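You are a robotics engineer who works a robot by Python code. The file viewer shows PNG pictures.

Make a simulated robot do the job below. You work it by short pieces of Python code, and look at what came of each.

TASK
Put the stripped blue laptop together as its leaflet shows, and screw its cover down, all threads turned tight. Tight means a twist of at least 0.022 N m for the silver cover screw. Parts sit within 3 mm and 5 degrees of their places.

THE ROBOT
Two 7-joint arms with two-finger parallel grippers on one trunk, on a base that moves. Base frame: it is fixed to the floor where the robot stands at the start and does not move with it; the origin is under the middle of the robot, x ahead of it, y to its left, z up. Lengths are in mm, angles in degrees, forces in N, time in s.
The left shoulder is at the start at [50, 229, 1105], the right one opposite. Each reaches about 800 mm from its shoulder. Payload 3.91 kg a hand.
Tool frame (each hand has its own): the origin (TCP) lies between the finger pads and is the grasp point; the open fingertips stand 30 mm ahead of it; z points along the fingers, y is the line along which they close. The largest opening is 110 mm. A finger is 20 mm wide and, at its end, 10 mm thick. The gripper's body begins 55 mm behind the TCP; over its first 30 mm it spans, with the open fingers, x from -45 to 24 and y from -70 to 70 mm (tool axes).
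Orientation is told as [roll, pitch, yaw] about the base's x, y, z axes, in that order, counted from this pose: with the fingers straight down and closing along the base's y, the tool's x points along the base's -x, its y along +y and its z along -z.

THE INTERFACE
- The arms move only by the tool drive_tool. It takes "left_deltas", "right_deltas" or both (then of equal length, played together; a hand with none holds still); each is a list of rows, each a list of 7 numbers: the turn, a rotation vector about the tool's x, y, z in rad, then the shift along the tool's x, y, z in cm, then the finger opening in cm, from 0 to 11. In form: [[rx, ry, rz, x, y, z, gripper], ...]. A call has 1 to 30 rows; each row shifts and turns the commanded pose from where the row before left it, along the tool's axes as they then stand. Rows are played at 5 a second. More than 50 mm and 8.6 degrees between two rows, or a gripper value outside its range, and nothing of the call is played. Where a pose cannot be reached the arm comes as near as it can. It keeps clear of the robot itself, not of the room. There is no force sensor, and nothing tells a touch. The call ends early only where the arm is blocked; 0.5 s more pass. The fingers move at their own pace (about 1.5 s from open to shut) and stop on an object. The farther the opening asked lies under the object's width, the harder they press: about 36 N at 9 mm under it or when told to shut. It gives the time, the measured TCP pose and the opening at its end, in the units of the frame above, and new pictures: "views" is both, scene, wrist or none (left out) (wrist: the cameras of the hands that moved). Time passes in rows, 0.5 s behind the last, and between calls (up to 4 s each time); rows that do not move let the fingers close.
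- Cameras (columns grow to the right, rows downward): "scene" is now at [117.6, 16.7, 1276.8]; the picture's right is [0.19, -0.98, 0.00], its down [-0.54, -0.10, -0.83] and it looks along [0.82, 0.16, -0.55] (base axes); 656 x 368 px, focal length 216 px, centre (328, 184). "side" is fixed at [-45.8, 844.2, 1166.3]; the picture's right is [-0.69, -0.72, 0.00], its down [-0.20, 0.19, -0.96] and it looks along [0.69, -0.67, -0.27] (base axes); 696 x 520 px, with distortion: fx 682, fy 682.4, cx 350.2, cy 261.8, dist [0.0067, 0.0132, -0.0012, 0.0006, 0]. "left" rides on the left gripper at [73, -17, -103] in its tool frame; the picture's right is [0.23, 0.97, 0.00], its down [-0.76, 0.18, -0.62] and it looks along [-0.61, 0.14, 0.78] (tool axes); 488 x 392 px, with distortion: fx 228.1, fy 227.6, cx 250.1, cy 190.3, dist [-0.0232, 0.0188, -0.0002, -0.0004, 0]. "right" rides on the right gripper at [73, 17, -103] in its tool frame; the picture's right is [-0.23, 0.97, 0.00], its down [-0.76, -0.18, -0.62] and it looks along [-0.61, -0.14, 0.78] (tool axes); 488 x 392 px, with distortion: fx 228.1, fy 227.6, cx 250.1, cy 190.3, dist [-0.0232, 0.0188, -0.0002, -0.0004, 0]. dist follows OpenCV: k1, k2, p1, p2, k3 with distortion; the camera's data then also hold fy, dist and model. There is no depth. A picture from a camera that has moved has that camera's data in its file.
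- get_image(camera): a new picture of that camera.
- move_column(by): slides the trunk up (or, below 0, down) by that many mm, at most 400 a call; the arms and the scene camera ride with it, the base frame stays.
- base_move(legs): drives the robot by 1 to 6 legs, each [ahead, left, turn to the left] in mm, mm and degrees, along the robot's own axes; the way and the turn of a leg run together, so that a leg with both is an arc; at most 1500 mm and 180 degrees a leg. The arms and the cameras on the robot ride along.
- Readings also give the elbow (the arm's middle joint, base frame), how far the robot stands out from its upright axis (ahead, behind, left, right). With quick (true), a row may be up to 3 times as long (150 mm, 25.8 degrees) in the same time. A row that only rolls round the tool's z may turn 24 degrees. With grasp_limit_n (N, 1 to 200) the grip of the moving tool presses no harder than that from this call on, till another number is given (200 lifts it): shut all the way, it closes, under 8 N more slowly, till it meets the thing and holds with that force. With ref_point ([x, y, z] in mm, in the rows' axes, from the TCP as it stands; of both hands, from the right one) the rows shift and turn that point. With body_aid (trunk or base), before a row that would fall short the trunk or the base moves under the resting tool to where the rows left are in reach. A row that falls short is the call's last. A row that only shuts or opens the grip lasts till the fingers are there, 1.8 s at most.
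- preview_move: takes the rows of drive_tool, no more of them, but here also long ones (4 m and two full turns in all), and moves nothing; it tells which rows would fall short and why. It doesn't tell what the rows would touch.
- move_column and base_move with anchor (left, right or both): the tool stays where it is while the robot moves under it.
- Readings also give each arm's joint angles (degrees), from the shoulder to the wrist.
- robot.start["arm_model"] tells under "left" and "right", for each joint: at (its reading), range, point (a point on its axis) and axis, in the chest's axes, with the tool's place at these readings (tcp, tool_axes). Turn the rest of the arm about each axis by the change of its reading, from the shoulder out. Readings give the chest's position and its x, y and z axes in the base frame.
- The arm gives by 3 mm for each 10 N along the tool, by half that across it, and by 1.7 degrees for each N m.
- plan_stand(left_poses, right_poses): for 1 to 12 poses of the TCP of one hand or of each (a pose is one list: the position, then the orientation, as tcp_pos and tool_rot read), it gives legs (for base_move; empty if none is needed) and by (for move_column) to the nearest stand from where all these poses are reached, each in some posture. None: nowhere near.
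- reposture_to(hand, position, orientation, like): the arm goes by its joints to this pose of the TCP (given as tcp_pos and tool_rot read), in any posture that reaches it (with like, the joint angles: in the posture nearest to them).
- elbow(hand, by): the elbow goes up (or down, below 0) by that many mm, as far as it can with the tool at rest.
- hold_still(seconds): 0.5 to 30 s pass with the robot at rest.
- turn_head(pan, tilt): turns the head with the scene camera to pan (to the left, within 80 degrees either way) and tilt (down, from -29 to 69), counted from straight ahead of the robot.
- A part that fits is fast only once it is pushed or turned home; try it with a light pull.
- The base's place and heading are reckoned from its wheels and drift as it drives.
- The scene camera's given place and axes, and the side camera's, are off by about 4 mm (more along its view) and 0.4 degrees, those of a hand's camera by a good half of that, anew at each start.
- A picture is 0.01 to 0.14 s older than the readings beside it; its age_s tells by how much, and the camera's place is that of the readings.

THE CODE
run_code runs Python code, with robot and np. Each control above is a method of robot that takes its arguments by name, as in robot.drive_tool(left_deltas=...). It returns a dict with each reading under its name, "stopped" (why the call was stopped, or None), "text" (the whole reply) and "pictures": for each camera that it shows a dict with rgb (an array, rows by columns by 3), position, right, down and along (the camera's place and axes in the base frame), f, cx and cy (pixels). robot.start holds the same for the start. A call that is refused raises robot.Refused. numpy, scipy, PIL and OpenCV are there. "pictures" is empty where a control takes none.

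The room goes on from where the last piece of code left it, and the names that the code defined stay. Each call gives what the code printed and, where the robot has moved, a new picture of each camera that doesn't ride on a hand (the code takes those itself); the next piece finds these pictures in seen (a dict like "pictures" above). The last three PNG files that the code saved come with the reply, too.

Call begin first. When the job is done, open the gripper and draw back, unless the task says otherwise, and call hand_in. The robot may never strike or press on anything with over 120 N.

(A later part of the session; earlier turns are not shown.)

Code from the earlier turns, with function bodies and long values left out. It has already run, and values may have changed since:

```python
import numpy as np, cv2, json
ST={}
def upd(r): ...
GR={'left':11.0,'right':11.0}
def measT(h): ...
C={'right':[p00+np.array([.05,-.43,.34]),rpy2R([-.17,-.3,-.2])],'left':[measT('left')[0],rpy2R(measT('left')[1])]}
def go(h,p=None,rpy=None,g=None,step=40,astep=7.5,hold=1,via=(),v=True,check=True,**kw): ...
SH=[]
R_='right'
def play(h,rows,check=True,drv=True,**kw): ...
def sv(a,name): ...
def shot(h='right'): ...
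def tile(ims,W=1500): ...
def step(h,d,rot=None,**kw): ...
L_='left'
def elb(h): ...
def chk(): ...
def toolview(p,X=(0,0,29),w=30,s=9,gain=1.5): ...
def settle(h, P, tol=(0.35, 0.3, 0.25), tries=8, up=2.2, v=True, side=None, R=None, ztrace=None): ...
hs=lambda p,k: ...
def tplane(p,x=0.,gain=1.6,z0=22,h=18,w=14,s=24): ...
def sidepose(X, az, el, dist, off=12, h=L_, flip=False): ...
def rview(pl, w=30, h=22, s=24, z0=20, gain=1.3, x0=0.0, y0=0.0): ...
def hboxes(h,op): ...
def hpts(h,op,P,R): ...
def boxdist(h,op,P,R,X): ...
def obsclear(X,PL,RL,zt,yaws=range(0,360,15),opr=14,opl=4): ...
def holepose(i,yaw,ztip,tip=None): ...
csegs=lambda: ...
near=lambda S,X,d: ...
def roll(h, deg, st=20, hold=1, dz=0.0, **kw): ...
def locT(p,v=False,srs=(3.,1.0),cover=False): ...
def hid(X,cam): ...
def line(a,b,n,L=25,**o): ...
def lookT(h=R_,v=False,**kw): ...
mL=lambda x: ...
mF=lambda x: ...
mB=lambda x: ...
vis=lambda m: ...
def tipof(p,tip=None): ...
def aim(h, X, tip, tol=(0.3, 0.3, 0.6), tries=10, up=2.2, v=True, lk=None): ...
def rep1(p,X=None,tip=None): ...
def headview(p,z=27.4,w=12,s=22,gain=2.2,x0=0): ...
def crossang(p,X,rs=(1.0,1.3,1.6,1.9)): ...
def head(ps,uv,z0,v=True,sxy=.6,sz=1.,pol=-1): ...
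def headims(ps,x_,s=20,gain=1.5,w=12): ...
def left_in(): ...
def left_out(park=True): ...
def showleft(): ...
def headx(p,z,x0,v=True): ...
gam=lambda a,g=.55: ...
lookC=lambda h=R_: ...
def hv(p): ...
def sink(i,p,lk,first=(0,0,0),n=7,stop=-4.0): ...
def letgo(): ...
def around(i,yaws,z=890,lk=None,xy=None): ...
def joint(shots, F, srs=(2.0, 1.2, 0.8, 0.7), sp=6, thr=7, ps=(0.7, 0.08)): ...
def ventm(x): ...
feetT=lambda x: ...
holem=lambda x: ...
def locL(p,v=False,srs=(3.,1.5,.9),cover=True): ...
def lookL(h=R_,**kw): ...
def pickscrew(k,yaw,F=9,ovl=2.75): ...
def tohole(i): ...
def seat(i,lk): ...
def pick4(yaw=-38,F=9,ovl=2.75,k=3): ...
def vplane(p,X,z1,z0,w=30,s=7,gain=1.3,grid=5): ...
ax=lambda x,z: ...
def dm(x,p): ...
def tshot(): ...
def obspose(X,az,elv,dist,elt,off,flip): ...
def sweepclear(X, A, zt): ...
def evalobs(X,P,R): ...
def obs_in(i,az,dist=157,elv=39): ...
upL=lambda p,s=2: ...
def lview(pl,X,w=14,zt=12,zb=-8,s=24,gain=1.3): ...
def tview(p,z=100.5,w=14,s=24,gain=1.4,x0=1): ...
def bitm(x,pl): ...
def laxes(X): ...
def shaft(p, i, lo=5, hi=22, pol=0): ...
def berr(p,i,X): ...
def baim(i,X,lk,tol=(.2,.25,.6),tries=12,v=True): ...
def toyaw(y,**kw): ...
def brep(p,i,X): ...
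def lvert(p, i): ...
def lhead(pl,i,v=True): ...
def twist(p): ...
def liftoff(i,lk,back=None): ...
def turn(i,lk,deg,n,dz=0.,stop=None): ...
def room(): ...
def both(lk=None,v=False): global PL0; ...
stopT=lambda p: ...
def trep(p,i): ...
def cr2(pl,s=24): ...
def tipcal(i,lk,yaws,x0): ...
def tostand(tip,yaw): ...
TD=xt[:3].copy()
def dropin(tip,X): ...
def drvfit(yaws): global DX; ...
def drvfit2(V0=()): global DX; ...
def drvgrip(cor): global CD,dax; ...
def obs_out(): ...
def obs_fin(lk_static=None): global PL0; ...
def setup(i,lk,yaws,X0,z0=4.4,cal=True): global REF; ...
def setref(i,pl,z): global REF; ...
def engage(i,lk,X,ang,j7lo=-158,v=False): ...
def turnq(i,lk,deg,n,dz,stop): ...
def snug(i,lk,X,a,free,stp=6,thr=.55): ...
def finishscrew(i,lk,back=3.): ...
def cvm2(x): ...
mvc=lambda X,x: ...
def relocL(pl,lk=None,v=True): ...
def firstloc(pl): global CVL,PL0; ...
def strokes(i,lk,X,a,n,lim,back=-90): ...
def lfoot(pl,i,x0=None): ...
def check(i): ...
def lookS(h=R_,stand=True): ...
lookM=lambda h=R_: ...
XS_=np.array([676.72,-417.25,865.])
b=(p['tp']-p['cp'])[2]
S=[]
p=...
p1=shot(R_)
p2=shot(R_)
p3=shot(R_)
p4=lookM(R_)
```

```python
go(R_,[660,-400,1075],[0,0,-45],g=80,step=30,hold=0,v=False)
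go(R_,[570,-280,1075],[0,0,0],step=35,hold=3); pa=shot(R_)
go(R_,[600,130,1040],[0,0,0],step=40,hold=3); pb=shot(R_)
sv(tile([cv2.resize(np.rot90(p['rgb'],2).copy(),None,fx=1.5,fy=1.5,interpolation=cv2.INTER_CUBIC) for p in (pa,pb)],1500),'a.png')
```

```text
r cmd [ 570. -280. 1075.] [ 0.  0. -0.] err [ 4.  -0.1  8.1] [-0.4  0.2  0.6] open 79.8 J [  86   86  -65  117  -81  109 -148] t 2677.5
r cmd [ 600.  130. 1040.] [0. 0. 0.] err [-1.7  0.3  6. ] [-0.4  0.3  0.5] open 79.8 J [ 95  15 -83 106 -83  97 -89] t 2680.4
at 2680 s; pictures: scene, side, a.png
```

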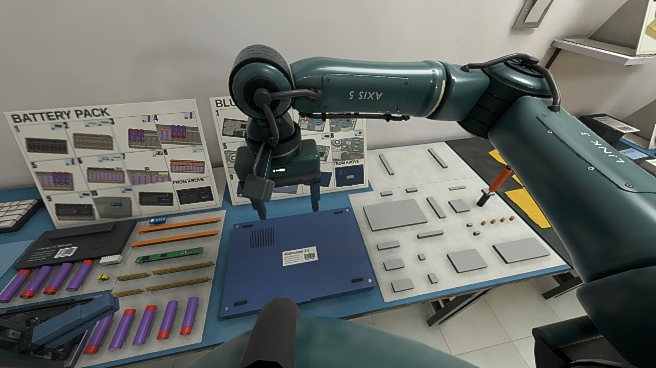

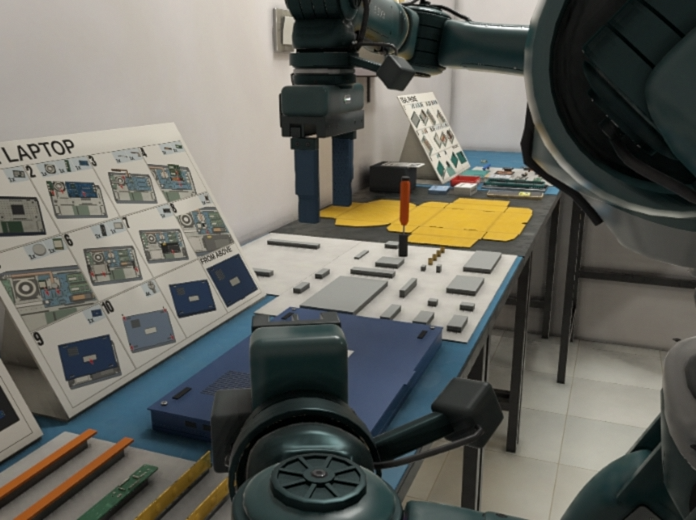

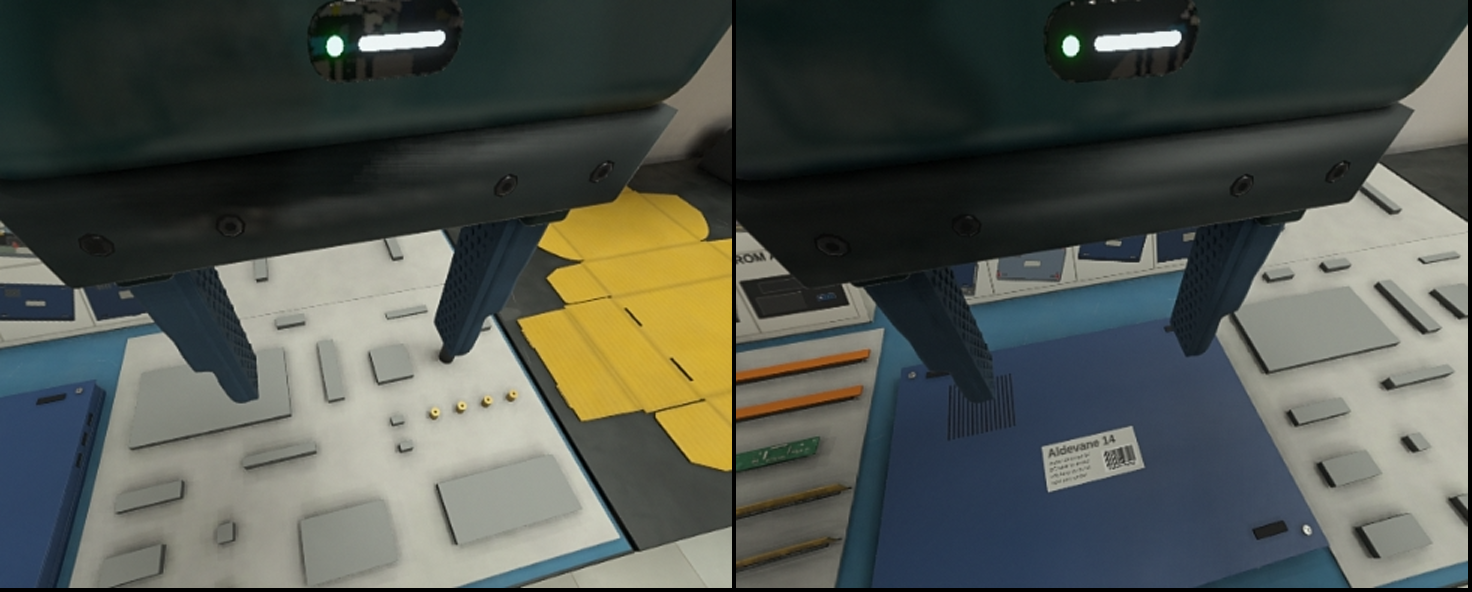

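```python
go(R_,[560,-180,1110],[0,0,-20],g=100,step=35,hold=2)
print(elb(R_),elb(L_))
go(L_,C[L_][0]+[-10,25,110],None,step=25,hold=1); print(elb(L_))
sd_=robot.get_image(camera='side')['pictures']['side']['rgb']
sv(cv2.resize(sd_[120:420,0:280],None,fx=3.5,fy=3.5,interpolation=cv2.INTER_CUBIC),'a.png')
```

```text
r cmd [ 560. -180. 1110.] [  0.   0. -20.] err [ 2.9 -0.5  8.1] [-0.38  0.14  0.4 ] open 100.1 J [  98   72  -70  125  -72  111 -105] t 2683.1
[ 389. -397. 1196.] [112. 536. 990.]
l cmd [ 490.5  447.  1084.9] [-87.    0.4  28. ] err [-1.3 -1.   3.1] [0.23 0.05 0.39] open 4.4 J [-44  36  61 130 142 -74  26] t 2684.5
[126. 550. 988.]
at 2685 s; pictures: scene, side, a.png
```

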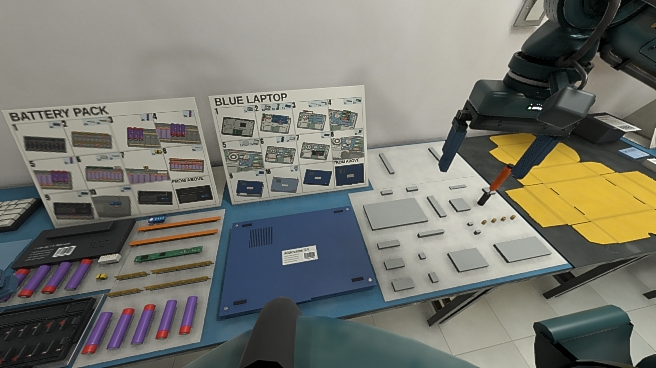

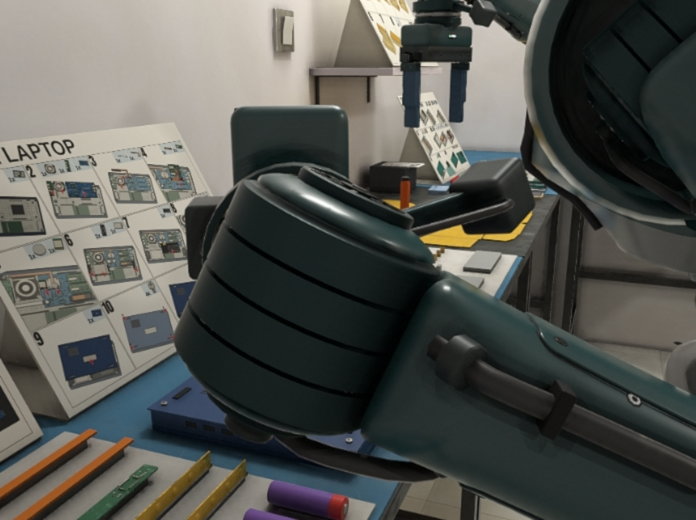

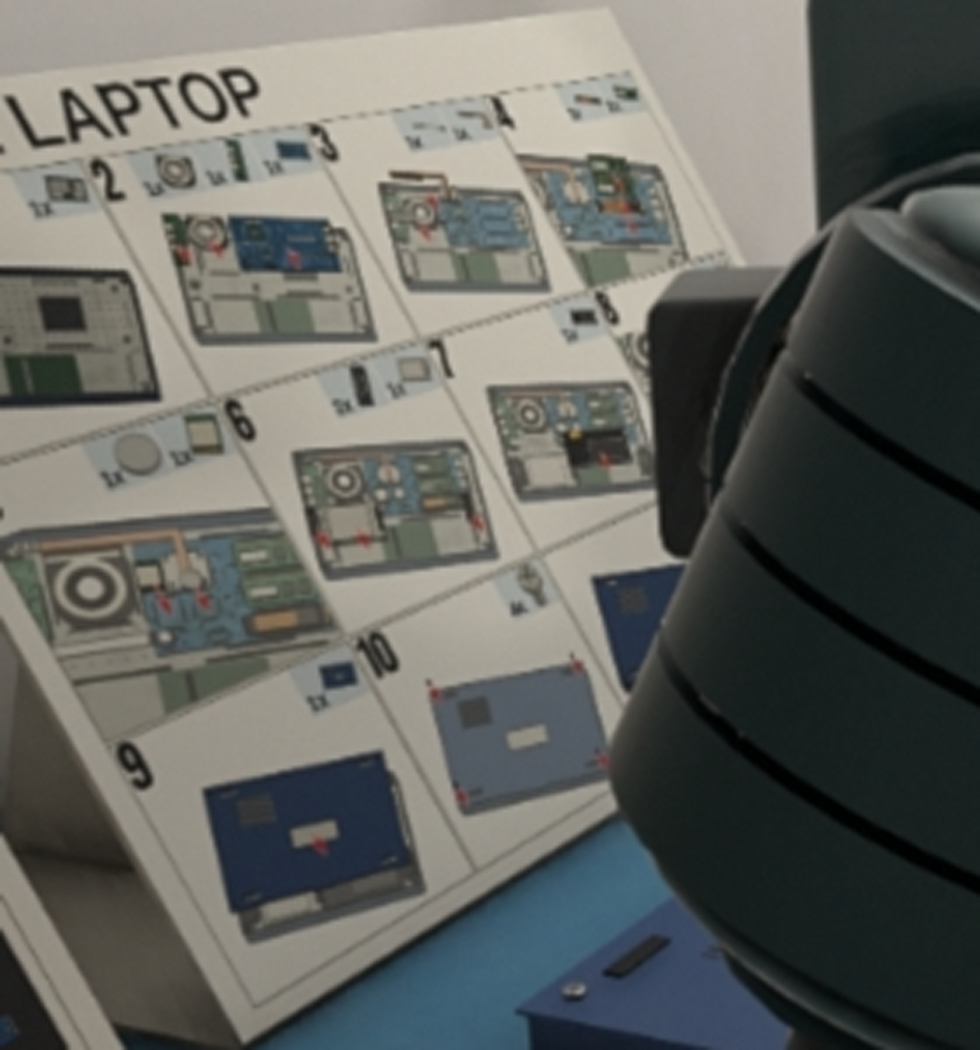

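```python
go(L_,C[L_][0]+[25,-30,20],None,g=90,step=20,hold=8)
upd(robot.hold_still(seconds=3))
sc=robot.get_image(camera='scene')['pictures']['scene']['rgb']
sv(cv2.resize(sc[80:340,190:590],None,fx=3.4,fy=3.4,interpolation=cv2.INTER_CUBIC),'a.png')
print(ST['left_opening'],ST['right_opening'],measT(L_)[0].round(),measT(R_)[0].round())
```

```text
l cmd [ 515.5  417.  1104.9] [-87.    0.4  28. ] err [-0.9 -0.5  3.5] [0.23 0.05 0.19] open 90.4 J [-41  42  57 134 140 -65  31] t 2686.8
90.4 100.1 [ 515.  416. 1108.] [ 563. -180. 1118.]
at 2690 s; pictures: scene, side, a.png
```

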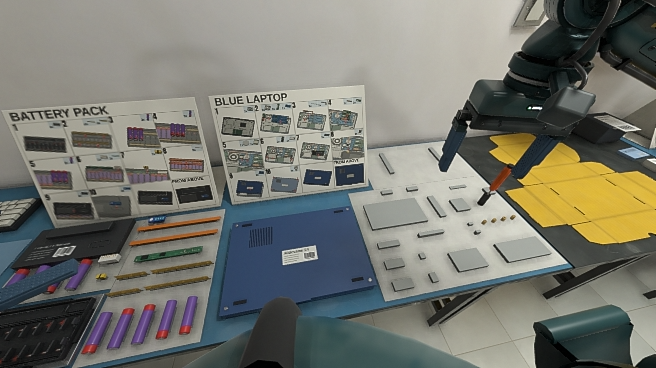

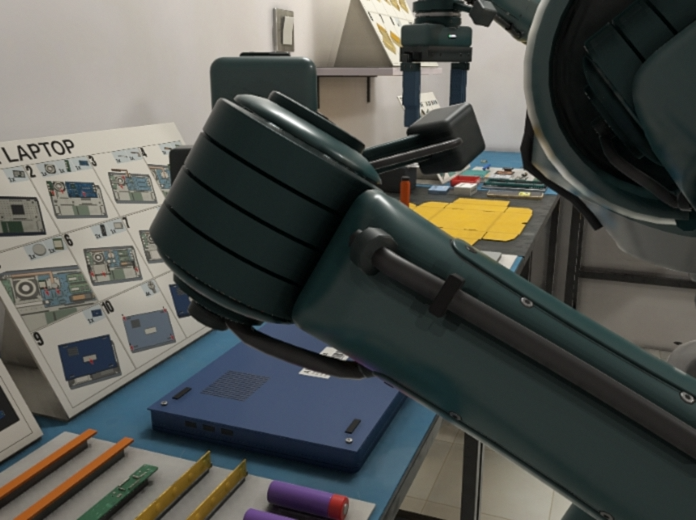

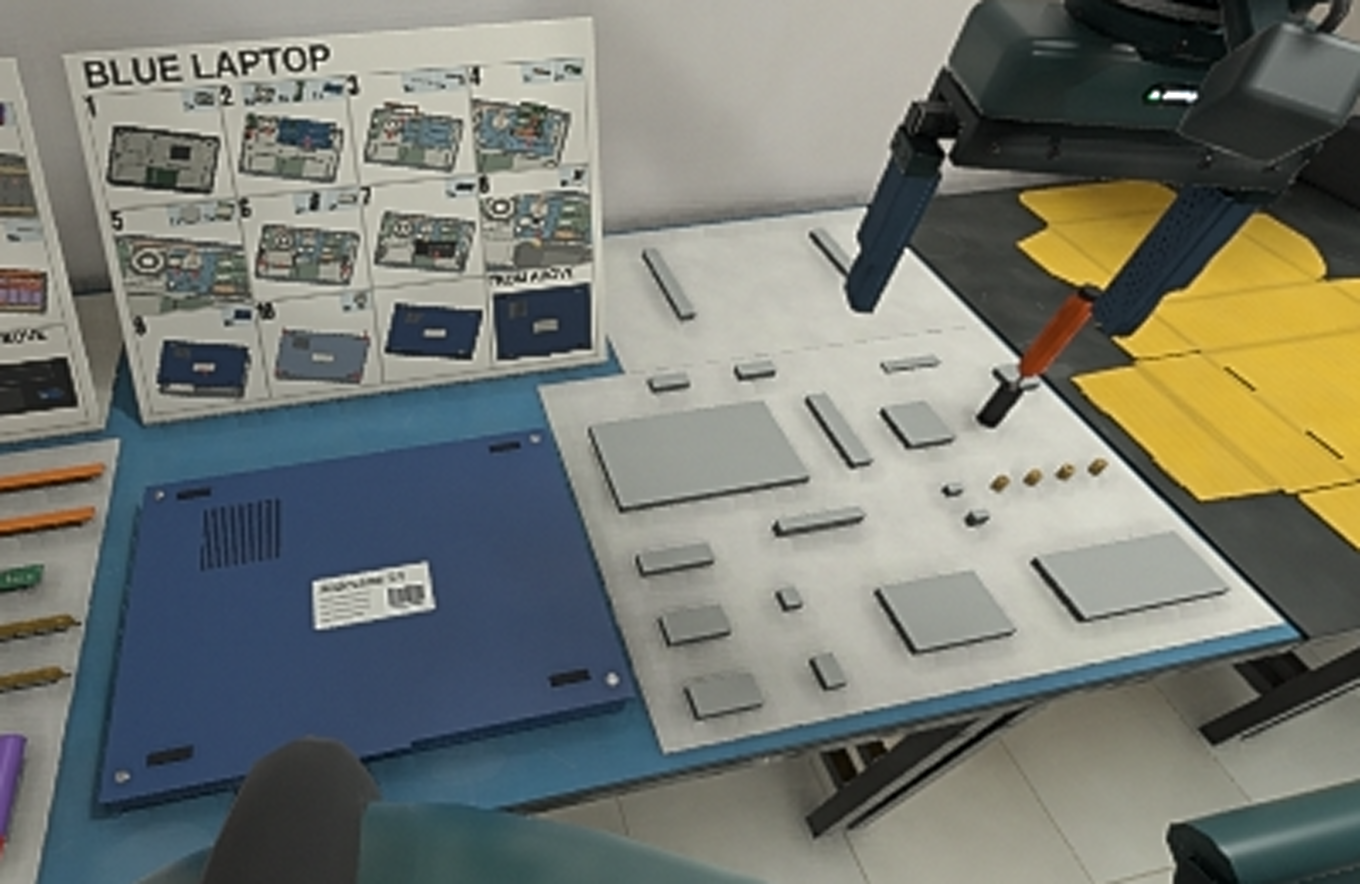

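Request:
hand_in()

```text
Handed in.
```

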